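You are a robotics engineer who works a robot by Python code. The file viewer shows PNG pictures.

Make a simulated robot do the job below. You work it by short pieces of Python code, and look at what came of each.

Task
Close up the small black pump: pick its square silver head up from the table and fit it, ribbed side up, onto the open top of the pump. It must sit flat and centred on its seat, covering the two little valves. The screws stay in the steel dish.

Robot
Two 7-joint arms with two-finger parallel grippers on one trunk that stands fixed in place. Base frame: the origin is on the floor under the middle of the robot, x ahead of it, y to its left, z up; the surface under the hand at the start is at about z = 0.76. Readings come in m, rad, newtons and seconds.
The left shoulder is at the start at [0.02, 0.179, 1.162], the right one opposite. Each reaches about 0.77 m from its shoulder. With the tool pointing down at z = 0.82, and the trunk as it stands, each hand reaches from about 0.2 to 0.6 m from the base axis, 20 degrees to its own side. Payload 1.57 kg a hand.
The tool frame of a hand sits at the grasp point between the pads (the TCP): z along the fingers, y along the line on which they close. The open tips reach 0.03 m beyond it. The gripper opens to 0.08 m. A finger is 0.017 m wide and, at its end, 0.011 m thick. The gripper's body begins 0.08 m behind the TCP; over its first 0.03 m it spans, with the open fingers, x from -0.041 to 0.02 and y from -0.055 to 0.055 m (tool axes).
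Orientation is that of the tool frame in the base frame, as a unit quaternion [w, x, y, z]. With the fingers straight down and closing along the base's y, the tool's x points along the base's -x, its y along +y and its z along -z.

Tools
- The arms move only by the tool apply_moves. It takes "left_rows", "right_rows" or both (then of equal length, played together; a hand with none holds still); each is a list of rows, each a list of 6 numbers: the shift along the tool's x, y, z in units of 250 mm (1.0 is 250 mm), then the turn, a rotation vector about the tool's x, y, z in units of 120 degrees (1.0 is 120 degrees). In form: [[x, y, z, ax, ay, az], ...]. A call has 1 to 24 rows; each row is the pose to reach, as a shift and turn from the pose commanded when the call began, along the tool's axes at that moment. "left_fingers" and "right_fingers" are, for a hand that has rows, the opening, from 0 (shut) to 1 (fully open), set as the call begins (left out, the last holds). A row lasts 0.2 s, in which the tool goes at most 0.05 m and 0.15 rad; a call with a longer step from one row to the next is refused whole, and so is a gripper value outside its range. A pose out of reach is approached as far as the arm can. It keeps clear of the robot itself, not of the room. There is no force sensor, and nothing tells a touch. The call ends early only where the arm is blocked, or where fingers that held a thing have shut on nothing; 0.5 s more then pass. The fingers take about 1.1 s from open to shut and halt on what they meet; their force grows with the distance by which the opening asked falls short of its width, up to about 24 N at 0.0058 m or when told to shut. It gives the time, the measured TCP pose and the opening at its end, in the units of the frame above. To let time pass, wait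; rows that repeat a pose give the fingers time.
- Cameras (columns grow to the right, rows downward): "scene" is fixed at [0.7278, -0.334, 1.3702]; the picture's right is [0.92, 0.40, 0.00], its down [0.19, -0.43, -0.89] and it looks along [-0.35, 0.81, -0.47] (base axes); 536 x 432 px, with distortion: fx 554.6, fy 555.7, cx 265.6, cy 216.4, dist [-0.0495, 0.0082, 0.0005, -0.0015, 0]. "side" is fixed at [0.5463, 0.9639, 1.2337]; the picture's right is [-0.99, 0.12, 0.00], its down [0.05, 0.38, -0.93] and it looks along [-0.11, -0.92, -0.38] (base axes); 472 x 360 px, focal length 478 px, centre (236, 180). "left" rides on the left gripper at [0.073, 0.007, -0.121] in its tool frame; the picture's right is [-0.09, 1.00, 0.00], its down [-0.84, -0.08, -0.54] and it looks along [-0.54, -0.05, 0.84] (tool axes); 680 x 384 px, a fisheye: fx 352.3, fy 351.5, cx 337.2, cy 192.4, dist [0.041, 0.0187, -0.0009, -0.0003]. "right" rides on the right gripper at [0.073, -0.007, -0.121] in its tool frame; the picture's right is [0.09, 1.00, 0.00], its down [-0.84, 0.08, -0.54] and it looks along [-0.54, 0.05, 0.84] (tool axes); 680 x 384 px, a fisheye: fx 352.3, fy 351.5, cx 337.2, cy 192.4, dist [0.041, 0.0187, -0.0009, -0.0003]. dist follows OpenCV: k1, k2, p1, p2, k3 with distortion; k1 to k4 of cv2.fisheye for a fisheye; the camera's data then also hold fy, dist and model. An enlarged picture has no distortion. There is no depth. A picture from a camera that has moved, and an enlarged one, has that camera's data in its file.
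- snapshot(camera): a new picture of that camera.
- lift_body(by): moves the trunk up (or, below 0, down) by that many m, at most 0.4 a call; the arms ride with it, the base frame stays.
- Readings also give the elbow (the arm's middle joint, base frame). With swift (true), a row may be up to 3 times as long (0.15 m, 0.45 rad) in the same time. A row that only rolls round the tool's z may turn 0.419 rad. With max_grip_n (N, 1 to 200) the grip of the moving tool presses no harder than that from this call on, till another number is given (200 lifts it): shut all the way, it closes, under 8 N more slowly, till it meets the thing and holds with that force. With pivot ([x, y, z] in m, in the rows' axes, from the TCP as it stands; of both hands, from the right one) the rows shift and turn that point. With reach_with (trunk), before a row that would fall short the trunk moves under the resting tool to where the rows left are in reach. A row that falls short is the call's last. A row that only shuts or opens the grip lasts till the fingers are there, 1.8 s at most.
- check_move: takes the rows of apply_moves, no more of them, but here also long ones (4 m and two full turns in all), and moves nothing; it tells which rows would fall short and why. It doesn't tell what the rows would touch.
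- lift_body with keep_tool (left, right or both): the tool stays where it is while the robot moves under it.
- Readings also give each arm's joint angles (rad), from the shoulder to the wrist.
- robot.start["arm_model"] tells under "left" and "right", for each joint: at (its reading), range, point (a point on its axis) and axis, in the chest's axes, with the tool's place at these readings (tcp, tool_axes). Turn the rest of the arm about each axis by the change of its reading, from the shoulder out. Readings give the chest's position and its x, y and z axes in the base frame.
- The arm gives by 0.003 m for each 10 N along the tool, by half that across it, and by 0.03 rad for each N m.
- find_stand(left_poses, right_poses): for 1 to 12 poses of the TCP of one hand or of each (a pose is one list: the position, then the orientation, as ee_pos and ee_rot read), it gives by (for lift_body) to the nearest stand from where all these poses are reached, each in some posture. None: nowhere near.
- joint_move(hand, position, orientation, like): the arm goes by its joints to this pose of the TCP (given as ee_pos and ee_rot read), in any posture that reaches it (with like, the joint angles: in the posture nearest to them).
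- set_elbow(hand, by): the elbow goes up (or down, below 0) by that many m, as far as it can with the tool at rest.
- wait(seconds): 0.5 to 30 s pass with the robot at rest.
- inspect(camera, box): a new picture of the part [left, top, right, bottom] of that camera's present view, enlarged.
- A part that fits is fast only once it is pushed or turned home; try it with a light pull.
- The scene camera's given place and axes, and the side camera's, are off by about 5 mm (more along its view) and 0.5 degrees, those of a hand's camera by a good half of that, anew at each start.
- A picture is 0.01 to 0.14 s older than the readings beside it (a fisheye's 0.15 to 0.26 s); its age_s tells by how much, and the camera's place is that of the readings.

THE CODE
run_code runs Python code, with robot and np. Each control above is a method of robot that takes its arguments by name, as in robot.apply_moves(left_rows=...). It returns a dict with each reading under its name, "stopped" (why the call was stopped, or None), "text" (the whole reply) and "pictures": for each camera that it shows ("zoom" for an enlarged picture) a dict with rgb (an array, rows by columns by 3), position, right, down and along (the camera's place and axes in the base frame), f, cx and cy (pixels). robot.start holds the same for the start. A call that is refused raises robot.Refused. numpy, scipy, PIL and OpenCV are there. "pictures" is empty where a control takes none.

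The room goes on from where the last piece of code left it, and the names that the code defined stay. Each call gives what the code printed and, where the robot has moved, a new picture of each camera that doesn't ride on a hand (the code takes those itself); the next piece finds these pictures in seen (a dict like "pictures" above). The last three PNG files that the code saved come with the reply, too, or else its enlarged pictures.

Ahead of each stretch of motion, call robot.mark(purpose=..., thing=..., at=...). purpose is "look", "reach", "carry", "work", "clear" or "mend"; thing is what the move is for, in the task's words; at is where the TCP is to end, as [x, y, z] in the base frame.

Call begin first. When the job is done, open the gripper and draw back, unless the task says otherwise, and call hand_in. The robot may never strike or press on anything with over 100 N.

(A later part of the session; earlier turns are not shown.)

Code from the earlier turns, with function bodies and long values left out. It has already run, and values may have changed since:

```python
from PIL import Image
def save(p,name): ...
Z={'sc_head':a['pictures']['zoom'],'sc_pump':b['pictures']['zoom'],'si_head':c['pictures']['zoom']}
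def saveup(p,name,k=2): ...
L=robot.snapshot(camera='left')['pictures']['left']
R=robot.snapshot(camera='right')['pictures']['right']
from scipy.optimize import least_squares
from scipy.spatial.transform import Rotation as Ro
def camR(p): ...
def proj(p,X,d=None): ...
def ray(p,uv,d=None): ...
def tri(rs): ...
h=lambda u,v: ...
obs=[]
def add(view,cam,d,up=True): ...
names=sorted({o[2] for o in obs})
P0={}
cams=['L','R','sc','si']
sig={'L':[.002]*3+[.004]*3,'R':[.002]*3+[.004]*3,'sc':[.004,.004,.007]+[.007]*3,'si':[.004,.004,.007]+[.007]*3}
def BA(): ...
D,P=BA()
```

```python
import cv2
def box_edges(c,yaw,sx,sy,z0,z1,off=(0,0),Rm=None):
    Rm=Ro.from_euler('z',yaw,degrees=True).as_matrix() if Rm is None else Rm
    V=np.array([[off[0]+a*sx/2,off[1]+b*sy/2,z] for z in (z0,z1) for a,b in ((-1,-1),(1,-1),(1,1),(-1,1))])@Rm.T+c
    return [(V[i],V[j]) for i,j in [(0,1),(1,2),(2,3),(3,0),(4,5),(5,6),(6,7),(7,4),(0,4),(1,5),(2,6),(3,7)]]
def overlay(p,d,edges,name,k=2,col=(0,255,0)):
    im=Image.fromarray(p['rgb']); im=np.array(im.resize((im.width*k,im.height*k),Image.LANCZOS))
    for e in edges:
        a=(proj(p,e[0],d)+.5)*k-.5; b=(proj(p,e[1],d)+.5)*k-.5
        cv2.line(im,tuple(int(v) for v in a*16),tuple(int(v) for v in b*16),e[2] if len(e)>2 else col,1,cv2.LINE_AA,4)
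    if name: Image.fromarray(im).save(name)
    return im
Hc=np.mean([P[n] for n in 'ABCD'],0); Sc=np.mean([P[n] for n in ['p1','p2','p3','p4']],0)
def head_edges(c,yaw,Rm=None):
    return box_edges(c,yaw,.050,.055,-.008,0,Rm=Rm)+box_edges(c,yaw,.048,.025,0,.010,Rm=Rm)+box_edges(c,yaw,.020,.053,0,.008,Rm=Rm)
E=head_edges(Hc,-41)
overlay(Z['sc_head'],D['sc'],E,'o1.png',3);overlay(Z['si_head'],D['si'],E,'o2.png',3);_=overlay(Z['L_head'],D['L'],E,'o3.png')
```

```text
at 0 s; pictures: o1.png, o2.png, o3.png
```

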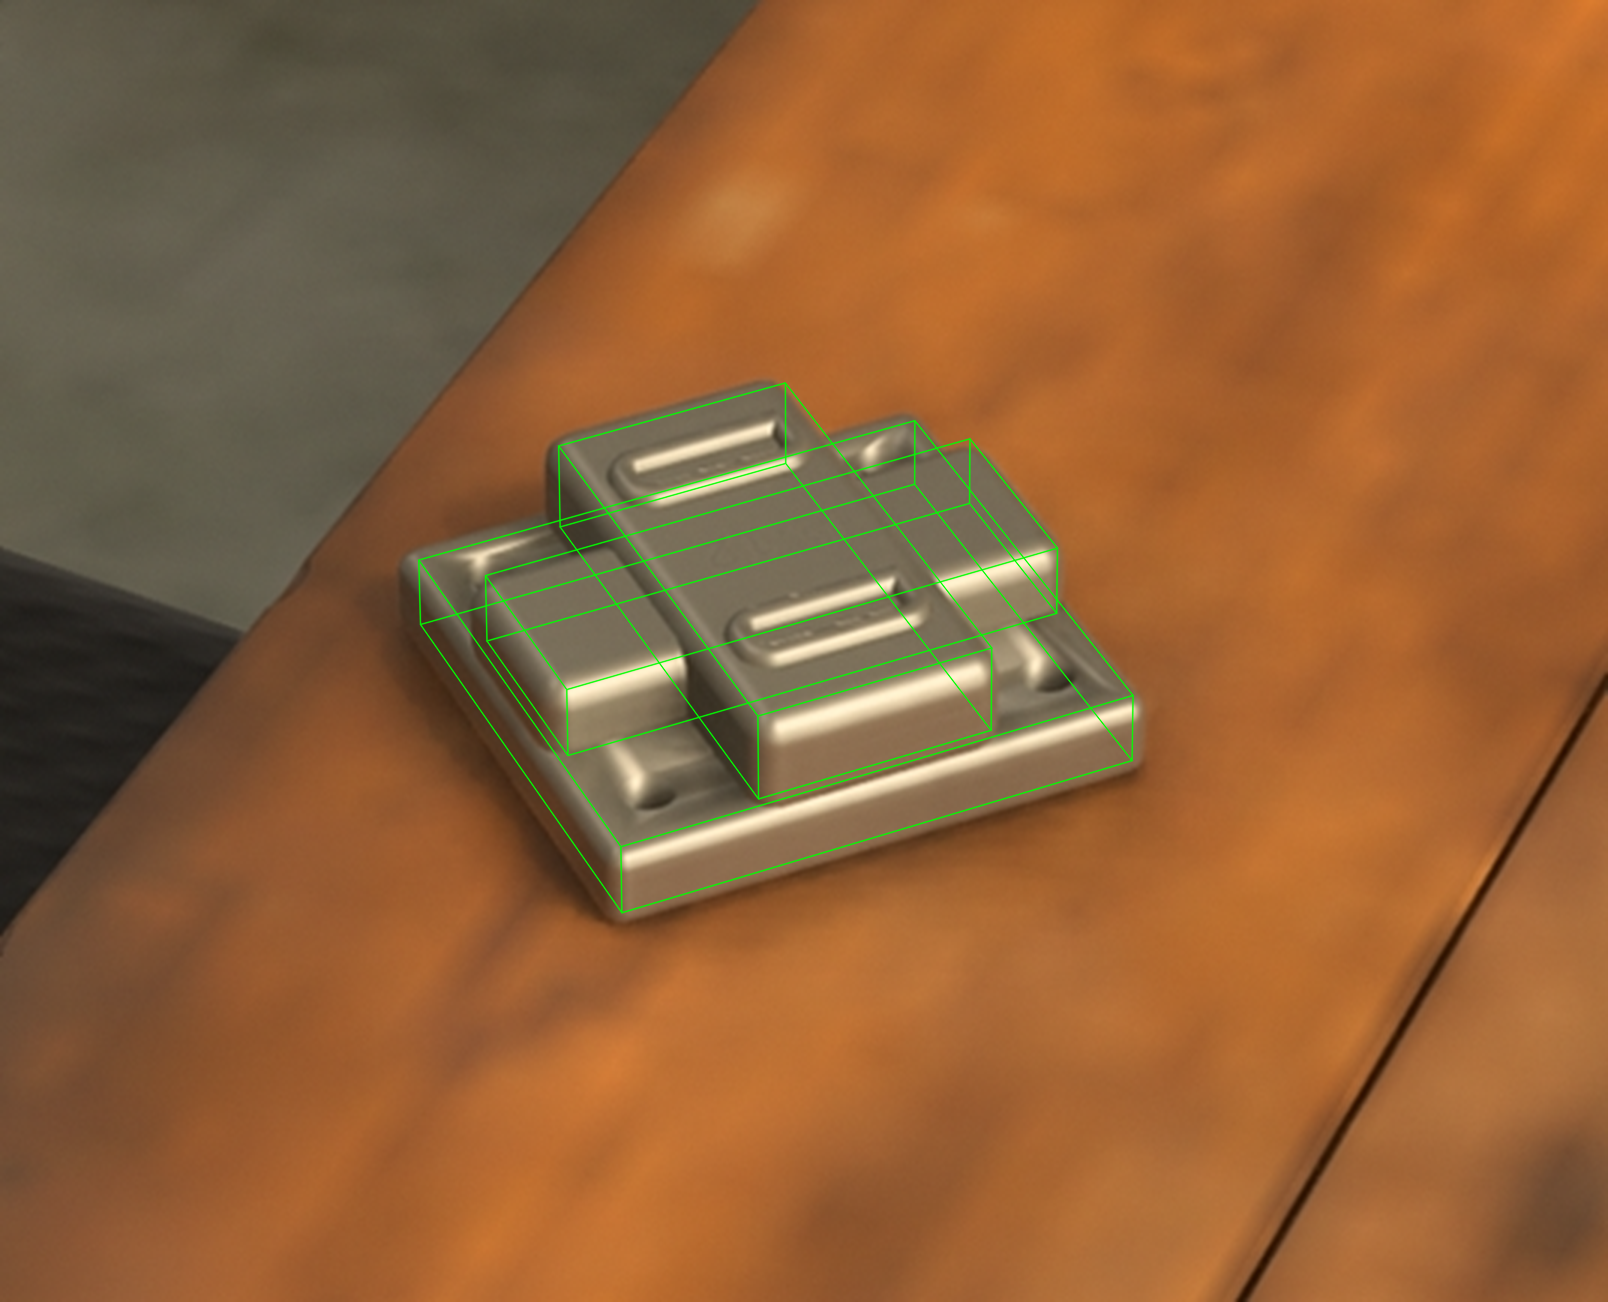

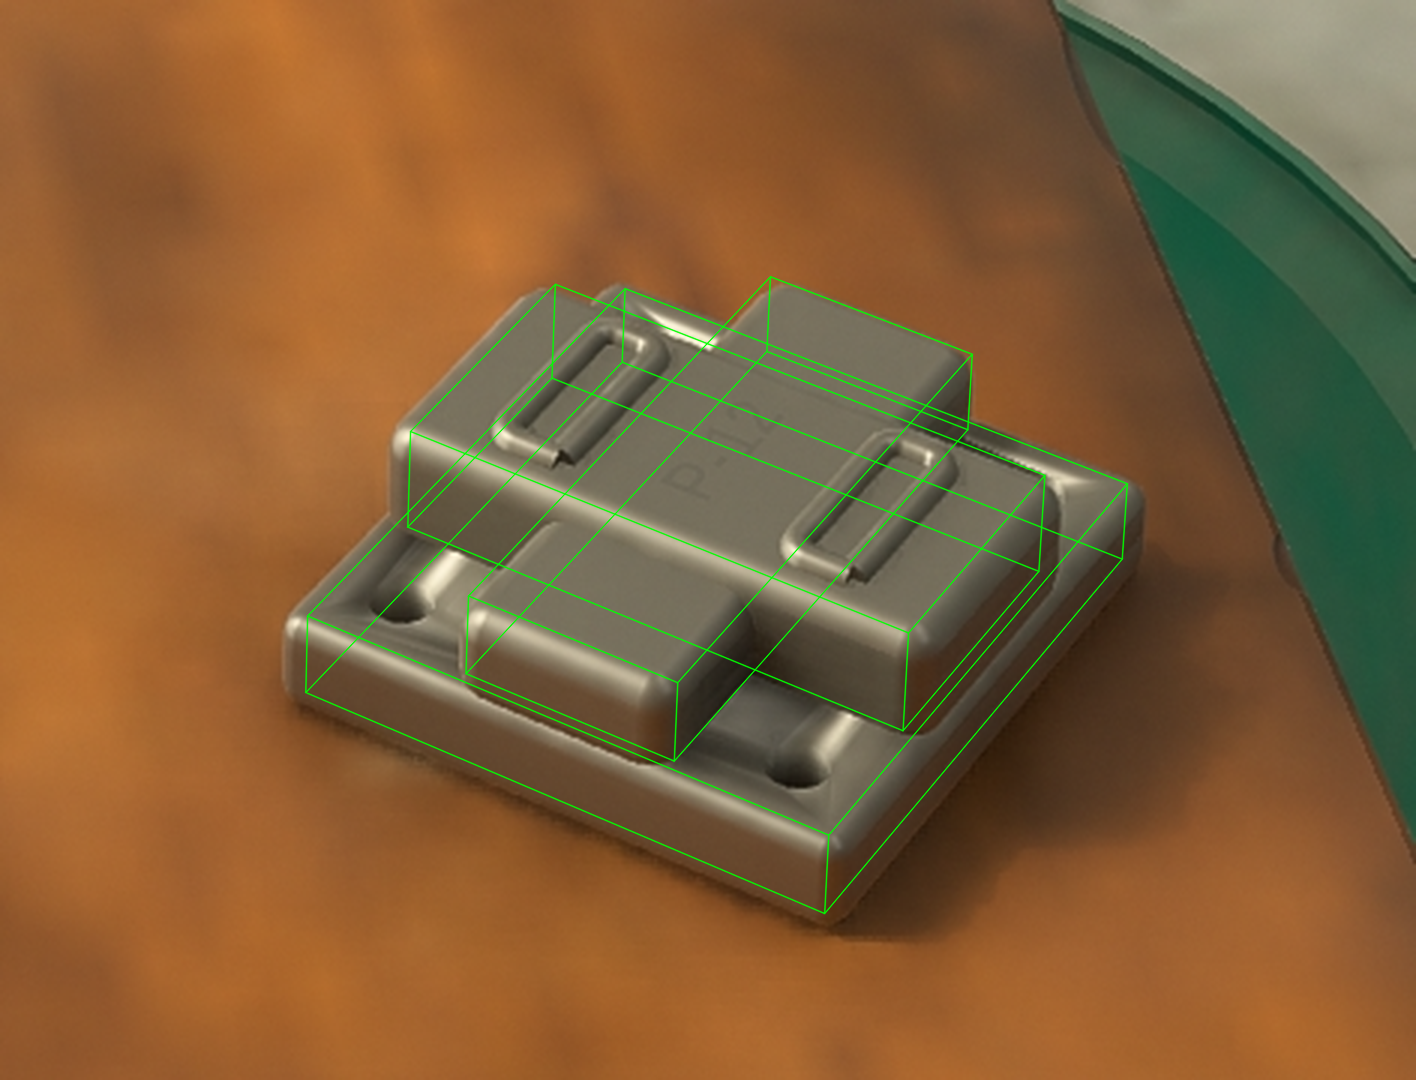

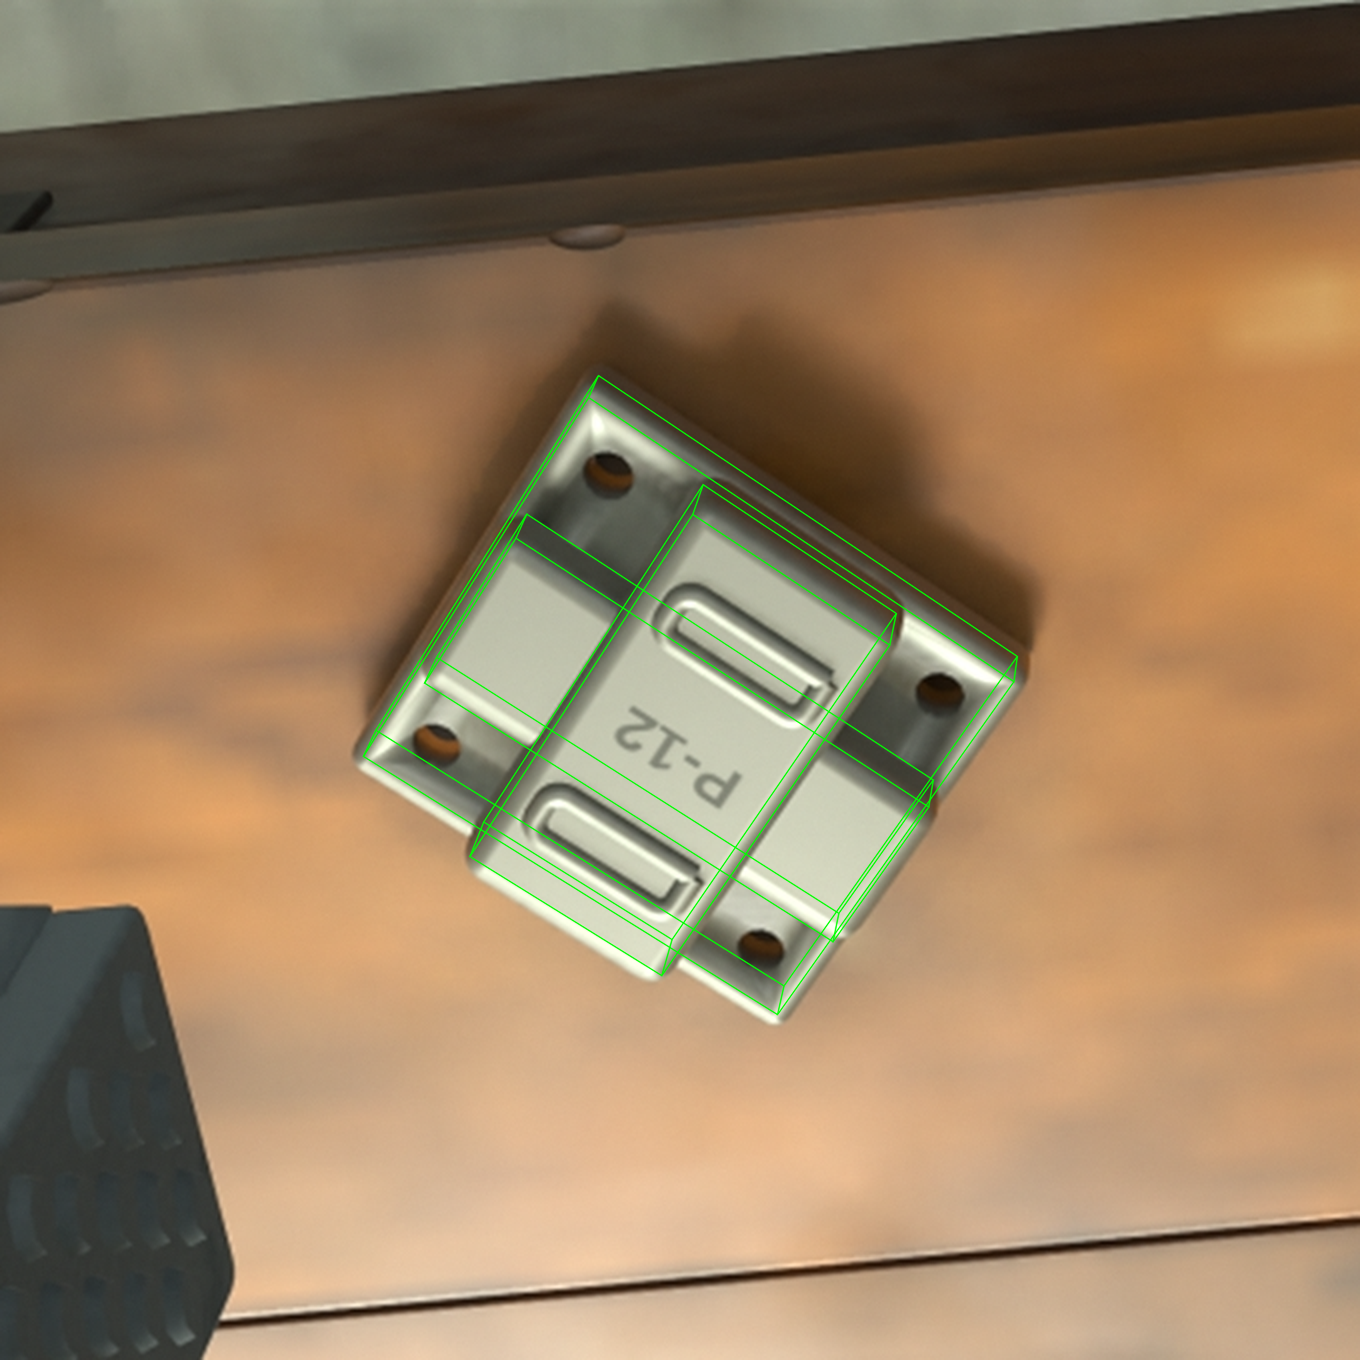

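```python
R0=np.array([[-1,0,0],[0,1,0],[0,0,-1.]])
def Rtool(yaw,tilt): return Ro.from_euler('z',yaw,degrees=True).as_matrix()@Ro.from_euler('y',-tilt,degrees=True).as_matrix()@R0
def q_of(Rm): q=Ro.from_matrix(Rm).as_quat(); return [q[3],q[0],q[1],q[2]]
def R_of(q): return Ro.from_quat([q[1],q[2],q[3],q[0]]).as_matrix()
print(Rtool(0,45).round(3))
def tcp_for(c,zb,yaw,tilt,clear=.002,fwd=0.):
    Rm=Rtool(yaw,tilt); corner=np.array([c[0],c[1],zb+clear])+fwd*np.array([np.cos(np.radians(yaw)),np.sin(np.radians(yaw)),0])
    return corner-Rm@np.array([.0085,0,.03]),Rm
for t in (25,30,35,40,45,50):
    p1,R1=tcp_for(Hc,.7615,-41,t); p2,R2=tcp_for(Sc,.8503,0,t)
    r=robot.find_stand(left_poses=[list(p1)+q_of(R1),list(p2)+q_of(R2),list(p2+[0,0,.03])+q_of(R2)])
    print(t,p1.round(4),p2.round(4),r['text'])
Z['si_Lf0']=robot.inspect(camera='side',box=[345,95,435,163])['pictures']['zoom']
Z['sc_Rf0']=robot.inspect(camera='scene',box=[60,205,175,298])['pictures']['zoom']
Z['sc_Lf0']=robot.inspect(camera='scene',box=[180,80,270,152])['pictures']['zoom']
Z['si_Rf0']=robot.inspect(camera='side',box=[215,35,295,95])['pictures']['zoom']
def finger_edges(p,Rm,op):
    E=[]
    for s in (-1,1): E+=box_edges(np.array(p),0,.017,.011,-.02,.03,off=(0,s*(op/2+.0055)),Rm=Rm)
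    return E
S=robot.start
EL=finger_edges(S['left_ee_pos'],R_of(S['left_ee_rot']),.08); ER=finger_edges(S['right_ee_pos'],R_of(S['right_ee_rot']),.08)
overlay(Z['si_Lf0'],D['si'],EL,'o1.png',3);overlay(Z['sc_Rf0'],D['sc'],ER,'o2.png',2);_=overlay(Z['sc_Lf0'],D['sc'],EL,'o3.png',2)
```

```text
[[-0.707  0.     0.707]
 [ 0.     1.     0.   ]
 [-0.707  0.    -0.707]]
25 [0.3965 0.3848 0.7943] [0.6497 0.364  0.8831] by: None
30 [0.3944 0.3866 0.7937] [0.6471 0.364  0.8825] by: None
35 [0.3925 0.3883 0.7929] [0.6445 0.364  0.8817] by: None
40 [0.3906 0.3899 0.7919] [0.6419 0.364  0.8807] by: -0.1
45 [0.3887 0.3915 0.7907] [0.6395 0.364  0.8795] by: -0.1
50 [0.387  0.393  0.7893] [0.6372 0.364  0.8781] by: -0.1
at 0 s; pictures: scene, side, o1.png, o2.png, o3.png
```

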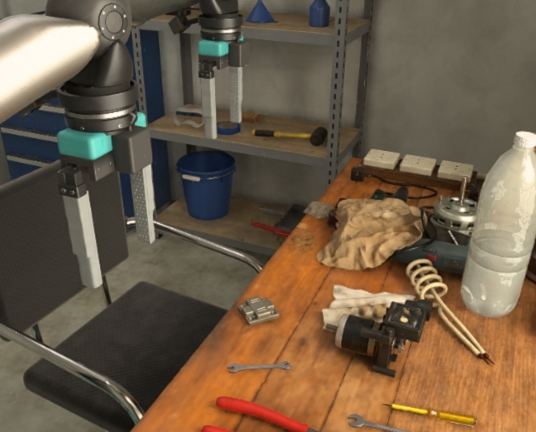

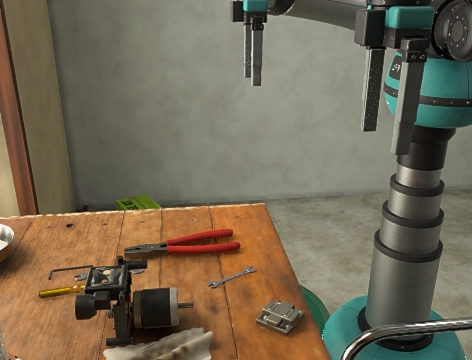

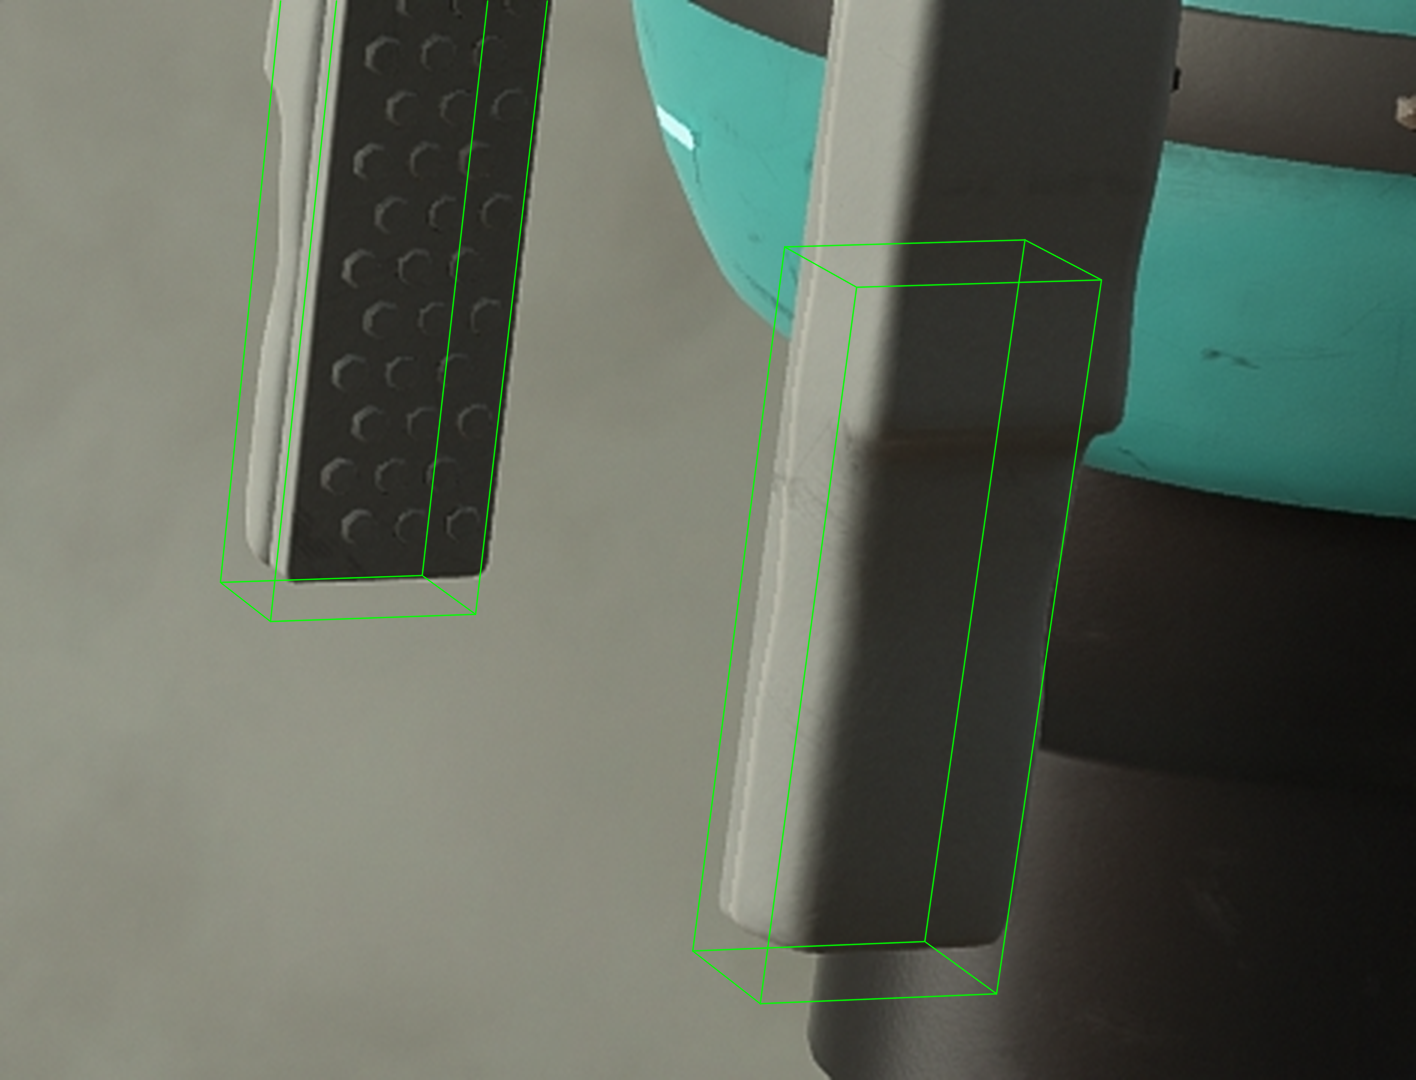

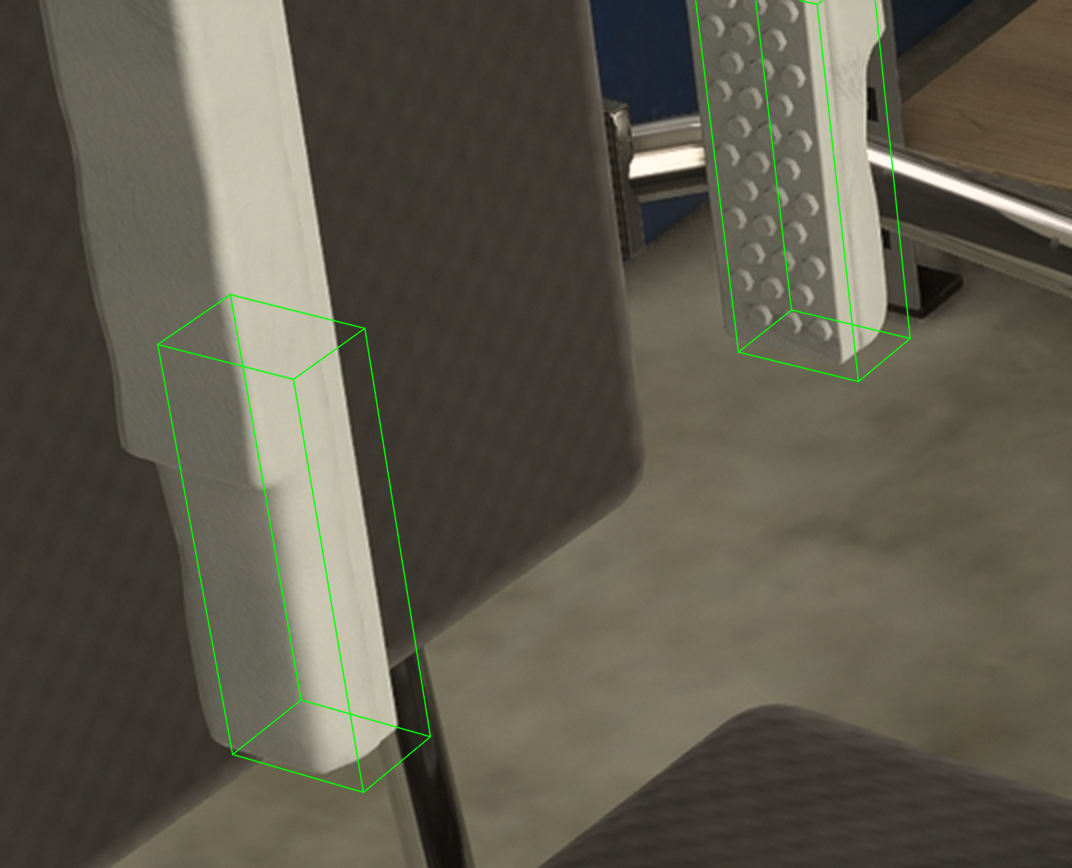

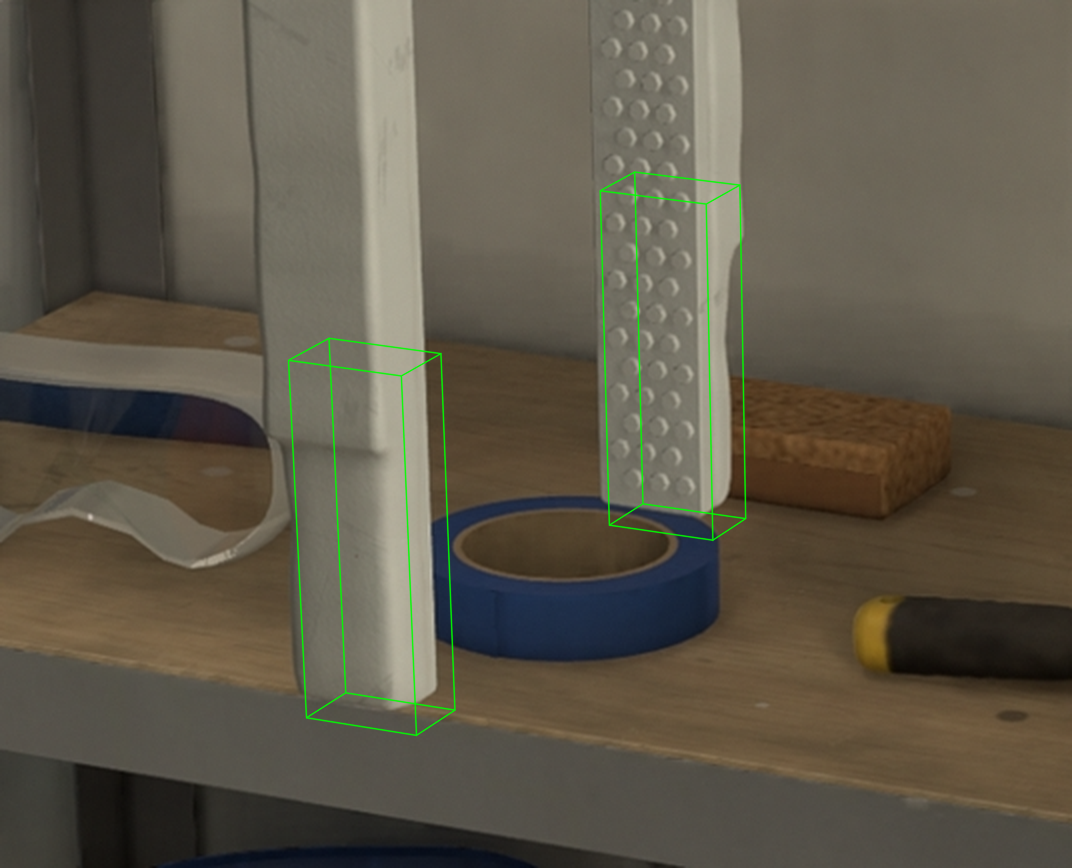

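```python
cur={'p':np.array(S['left_ee_pos']),'R':R_of(S['left_ee_rot'])}
def row(p,Rm,base=None):
    b=base or cur
    return list(b['R'].T@(np.array(p)-b['p'])/.25)+list(Ro.from_matrix(b['R'].T@Rm).as_rotvec()/np.radians(120))
for t in (42,45,48,50,55):
    p1,R1=tcp_for(Hc,.7615,-41,t); p2,R2=tcp_for(Sc,.8503,0,t)
    print(t,[robot.find_stand(left_poses=[list(p)+q_of(Rm)])['text'] for p,Rm in ((p1,R1),(p2,R2))])
    r=robot.check_move(left_rows=[row(p1+[0,0,.05],R1),row(p1,R1),row(p1+[0,0,.12],R1),row(p2+[0,0,.03],R2),row(p2,R2)])
    print(r['text'])
    for p,Rm in ((p1,R1),(p2,R2)):
        w=p-Rm[:,2]*.21; print('  wrist',w.round(3),[np.linalg.norm(w-[.02,.179,1.162+dz]).round(3) for dz in (0,-.1,-.15)])
```

```text
42 ['by: -0.1', 'by: -0.1']
every row is in reach
  wrist [0.284 0.483 0.948] [np.float64(0.456), np.float64(0.418), np.float64(0.407)]
  wrist [0.5   0.364 1.036] [np.float64(0.53), np.float64(0.515), np.float64(0.515)]
45 ['by: -0.1', 'by: -0.1']
every row is in reach
  wrist [0.277 0.489 0.939] [np.float64(0.46), np.float64(0.421), np.float64(0.409)]
  wrist [0.491 0.364 1.028] [np.float64(0.523), np.float64(0.507), np.float64(0.506)]
48 ['by: -0.1', 'by: -0.1']
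every row is in reach
  wrist [0.27  0.495 0.93 ] [np.float64(0.465), np.float64(0.424), np.float64(0.411)]
  wrist [0.482 0.364 1.019] [np.float64(0.518), np.float64(0.5), np.float64(0.498)]
50 ['by: -0.1', 'by: -0.1']
every row is in reach
  wrist [0.266 0.499 0.924] [np.float64(0.468), np.float64(0.426), np.float64(0.412)]
  wrist [0.476 0.364 1.013] [np.float64(0.514), np.float64(0.495), np.float64(0.492)]
55 ['by: -0.1', 'by: -0.1']
every row is in reach
  wrist [0.256 0.507 0.908] [np.float64(0.477), np.float64(0.432), np.float64(0.417)]
  wrist [0.463 0.364 0.997] [np.float64(0.508), np.float64(0.484), np.float64(0.48)]
at 0 s; pictures: scene, side
```

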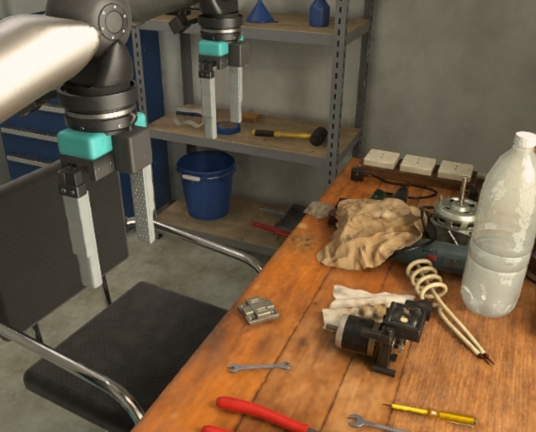

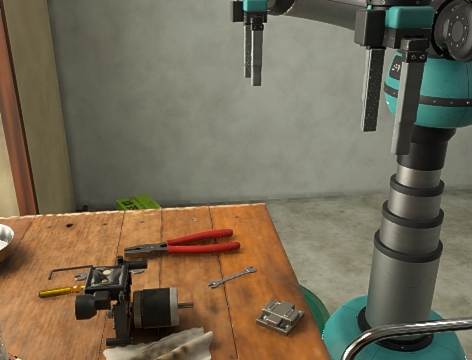

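```python
for t in (36,40,42,45):
    p1,R1=tcp_for(Hc,.7585,-41,t); p2,R2=tcp_for(Sc,.847,0,t)
    for ex in (0.005,.015,.025):
        r=robot.check_move(left_rows=[row(p1+[0,0,.05],R1),row(p1,R1),row(p1+[0,0,.12],R1),row(p2+[0,0,.03],R2),row(p2+[ex,0,-.003],R2)])
        print(t,ex,r['text'][:300])
```

```text
36 0.005 every row is in reach
36 0.015 every row is in reach
36 0.025 left hand would fall short: row 5 (row 5: the arm is stretched; short by 0.009 m and 0.0 rad; the last pose is in reach with the trunk moved by -0.05 m; with reach_with the robot looks for a place from which the rows are in reach)
40 0.005 every row is in reach
40 0.015 every row is in reach
40 0.025 every row is in reach
42 0.005 every row is in reach
42 0.015 every row is in reach
42 0.025 every row is in reach
45 0.005 every row is in reach
45 0.015 every row is in reach
45 0.025 every row is in reach
at 0 s; pictures: scene, side
```

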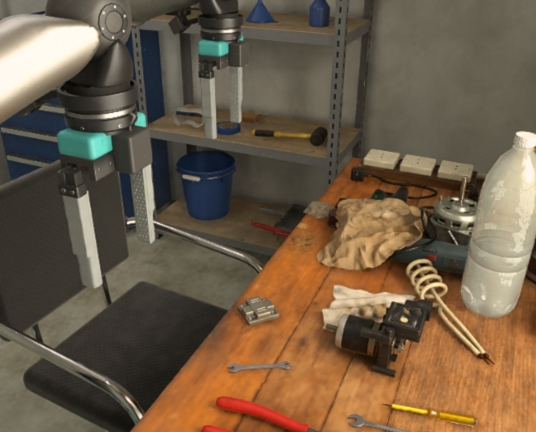

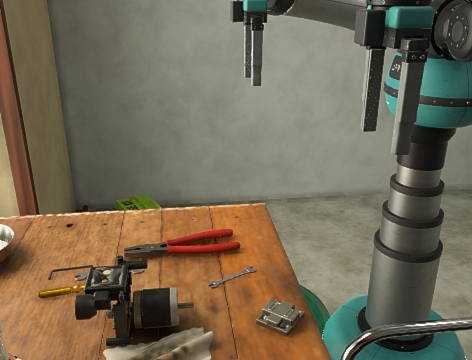

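```python
from scipy.spatial.transform import Slerp
TILT=40
cur={'p':np.array([.3065,.455,1.0943]),'R':R0.copy()}
def ease(n): s=np.arange(1,n+1)/n; return s*s*(3-2*s)
def bez(ctrl,s):
    c=[np.array(x,float) for x in ctrl]
    while len(c)>1: c=[(1-s)*a+s*b for a,b in zip(c[:-1],c[1:])]
    return c[0]
def play(poses,**kw):
    global last
    rows=[row(p,Rm) for p,Rm in poses]
    r=robot.apply_moves(left_rows=rows,**kw); last=r
    cur['p'],cur['R']=np.array(poses[-1][0]),poses[-1][1]
    print(r['text']); print('stopped',r['stopped'],'err mm',((np.array(r['left_ee_pos'])-cur['p'])*1e3).round(2),'rot deg',np.degrees(Ro.from_matrix(R_of(r['left_ee_rot'])@cur['R'].T).as_rotvec()).round(2))
    return r
def path(ctrl,R1,n):
    sl=Slerp([0,1],Ro.from_matrix([cur['R'],R1]))
    return [(bez([cur['p']]+list(ctrl),s),sl(s).as_matrix()) for s in ease(n)]
p1,R1=tcp_for(Hc+[-.001,0,0],.7595,-41,TILT)
pre=p1+[0,0,.028]
robot.mark(purpose='reach',thing='square silver pump head',at=list(pre))
r=play(path([pre+[0,0,.08],pre],R1,12))
poses={0:(np.array([.3065,.455,1.0943]),R0.copy()),1:(np.array(r['left_ee_pos']),R_of(r['left_ee_rot']))}
Z['sc_1']=robot.inspect(camera='scene',box=[205,258,310,342])['pictures']['zoom']
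Z['si_1']=robot.inspect(camera='side',box=[228,262,332,342])['pictures']['zoom']
L=robot.snapshot(camera='left')['pictures']['left']
EL=finger_edges(*poses[1],.08)
overlay(Z['sc_1'],D['sc'],EL,'o1.png',3);overlay(Z['si_1'],D['si'],EL,'o2.png',3);saveup(L,'L.png')
```

```text
time: 2.9
left_ee_pos: [0.3887, 0.3894, 0.8177]
left_ee_rot: [0.318, 0.329, 0.881, -0.12]
left_opening: 0.0801
left_joint angles: [-0.134, 0.934, 0.208, 1.543, 1.501, -1.155, -0.976]
left_elbow: [0.025, 0.4159, 0.9911]
right_ee_pos: [0.3969, 0.0508, 1.0916]
right_ee_rot: [0.0, -0.001, 1.0, 0.0]
right_opening: 0.0798
right_joint angles: [1.724, 0.122, -1.285, 1.405, -1.464, 1.894, -1.819]
right_elbow: [0.3064, -0.19, 1.2166]
left joints allow a turn about the tool's z of: [1.92, -4.014]
trunk travel left (down, up): [-0.215, 0.355]
chest position: [-0.0001, 0.0, 1.1616]
chest axes: [[1.0, 0.0, 0.0], [0.0, 1.0, 0.0], [0.0, 0.0, 1.0]]
stopped None err mm [-0.87 -0.53 -0.25] rot deg [ 0.07  0.28 -0.  ]
at 3 s; pictures: scene, side, o1.png, o2.png, L.png
```

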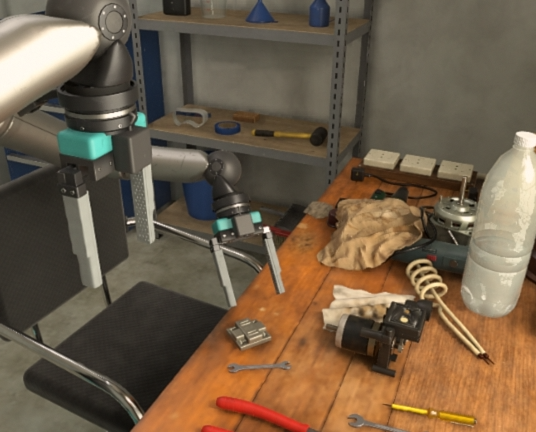

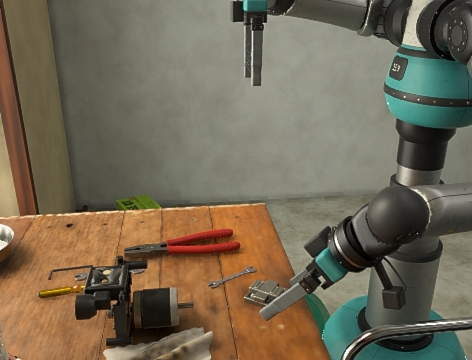

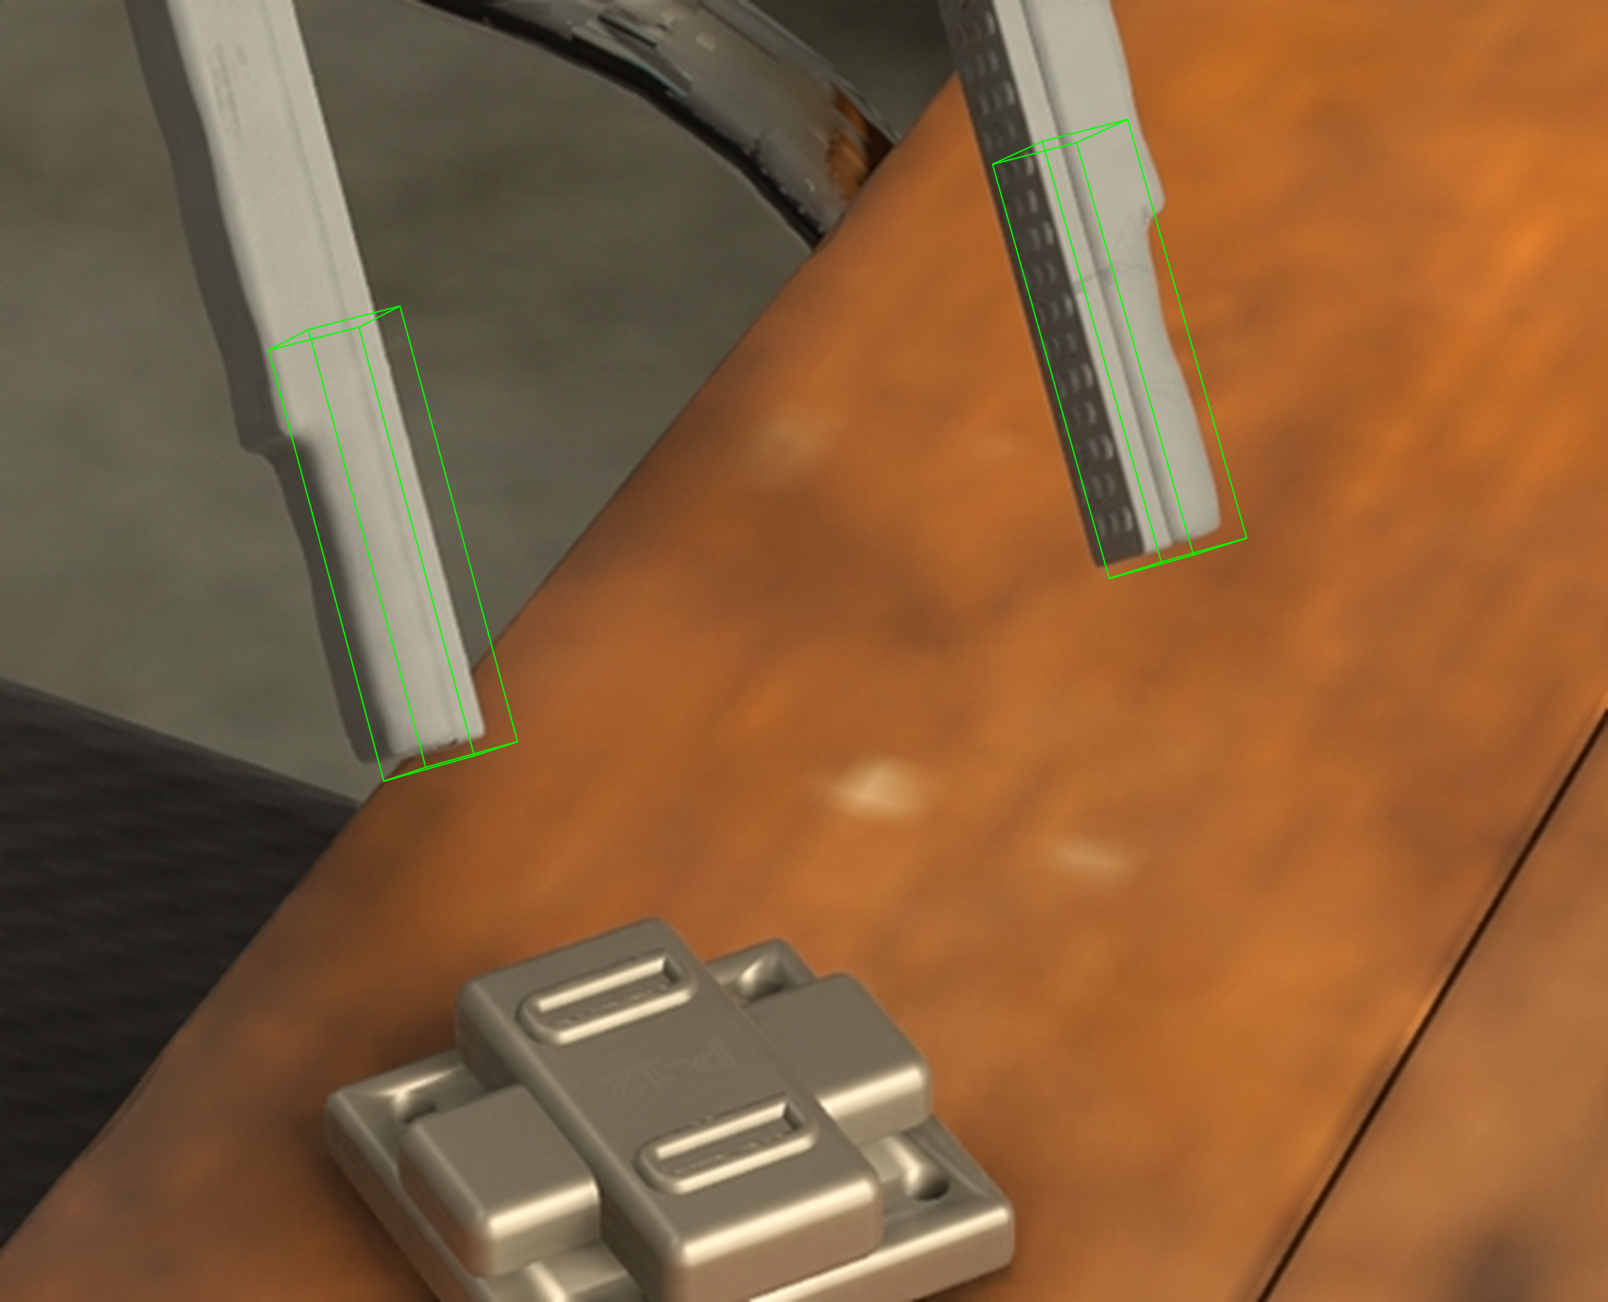

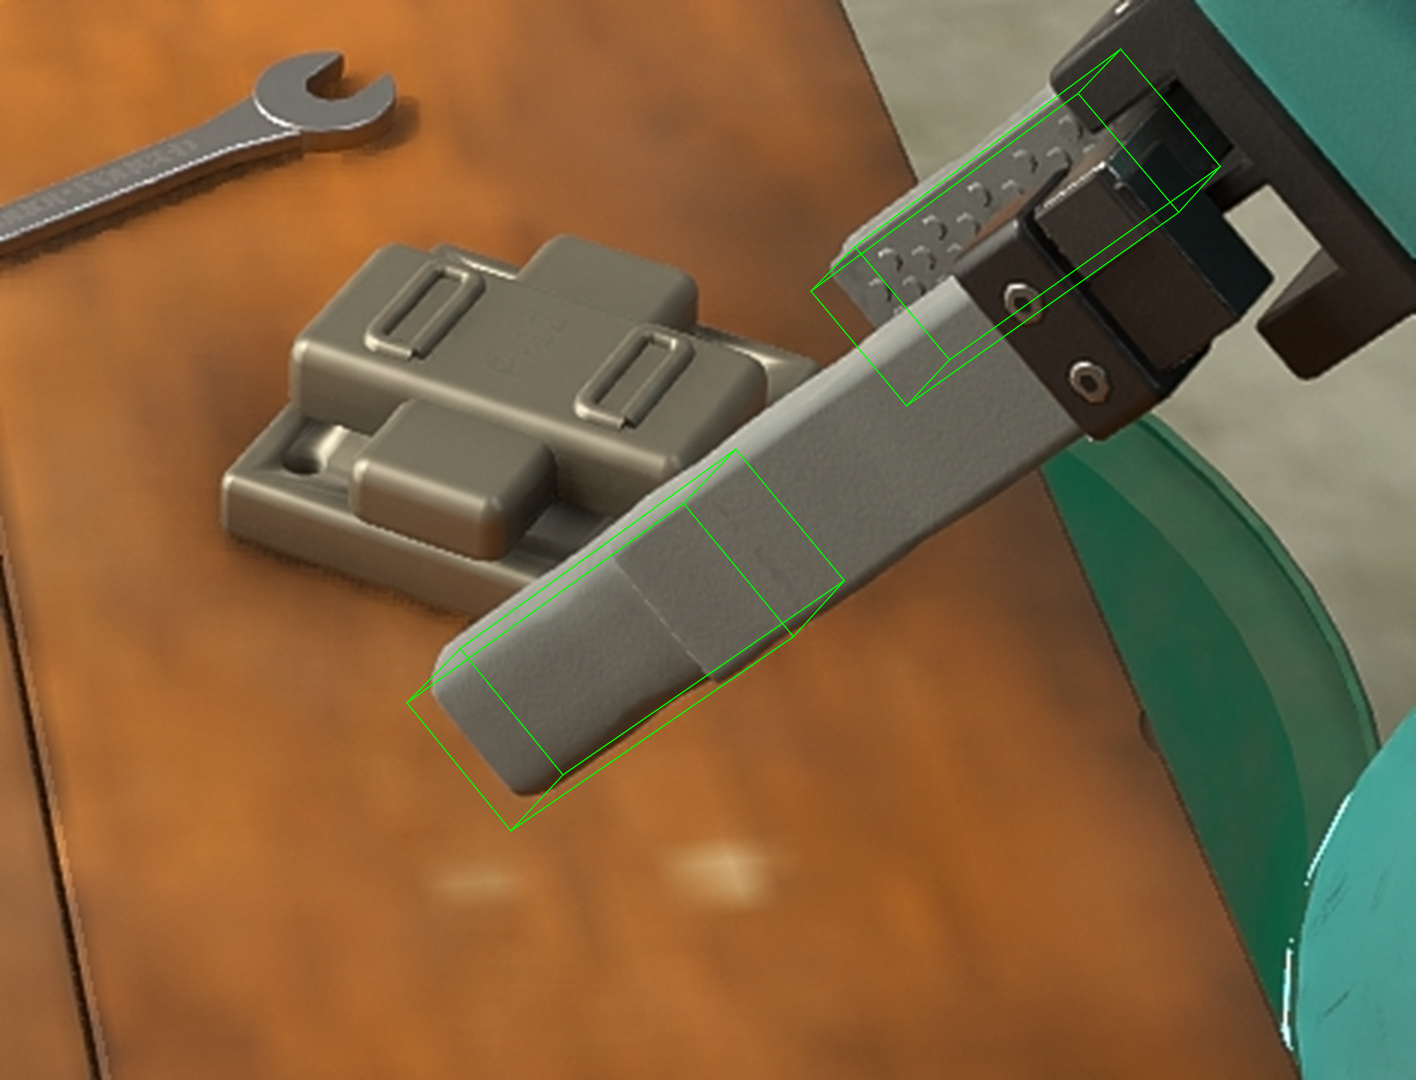

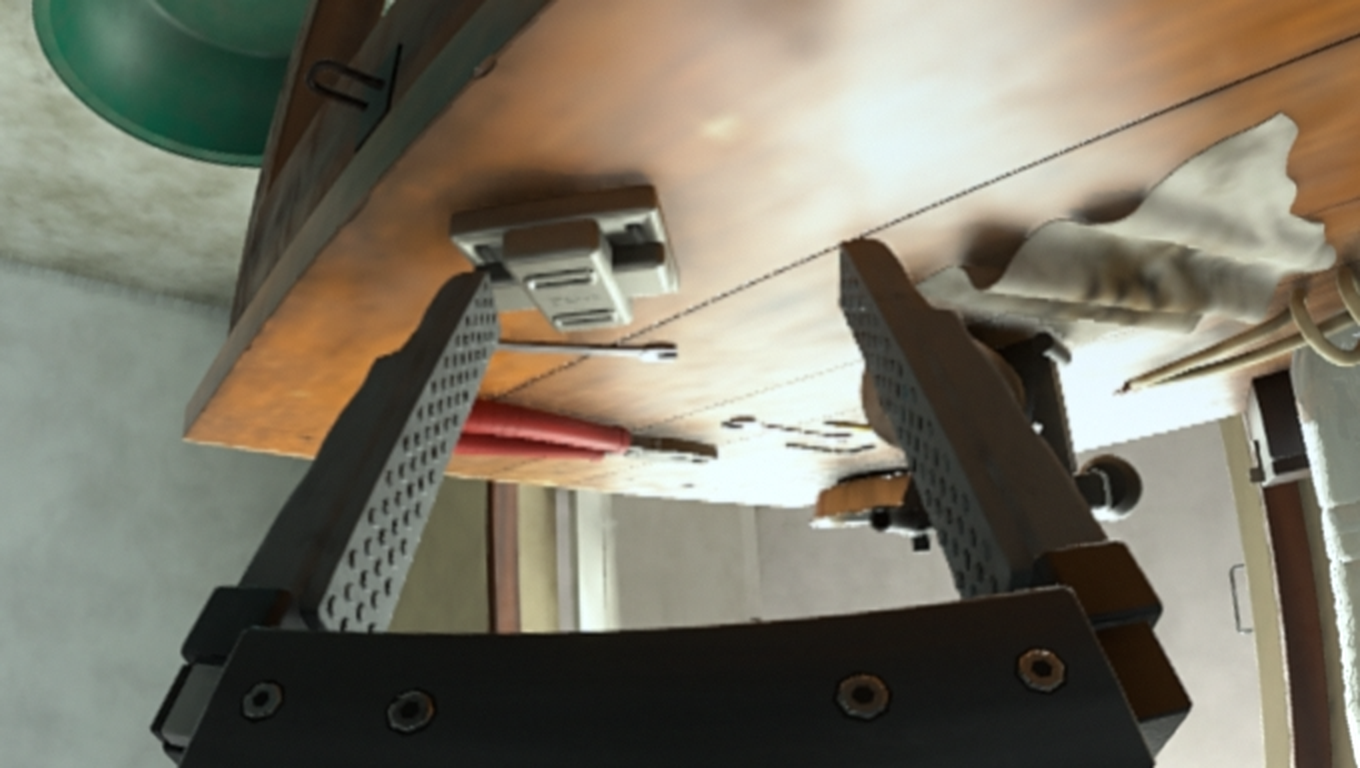

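```python
Z['sc_h1']=robot.inspect(camera='scene',box=[205,297,295,369])['pictures']['zoom']
Z['si_h1']=robot.inspect(camera='side',box=[232,266,312,326])['pictures']['zoom']
Z['L_h1']=robot.inspect(camera='left',box=[215,60,350,195])['pictures']['zoom']
Z['R_h1']=robot.inspect(camera='right',box=[490,57,600,120])['pictures']['zoom']
for k in ['sc_h1','L_h1','R_h1']: saveup(Z[k],k+'.png')
print({k:v for k,v in Z['R_h1'].items() if k!='rgb'})
```

```text
{'position': array([0.324 , 0.0449, 1.2138]), 'right': array([-9.100e-02,  9.958e-01, -2.000e-04]), 'down': array([0.8369, 0.0766, 0.5419]), 'along': array([ 0.5396,  0.0491, -0.8405]), 'f': 1444.1, 'cx': -671.1, 'cy': 848.2, 'age_s': 0.236}
at 3 s; pictures: sc_h1.png, L_h1.png, R_h1.png
```

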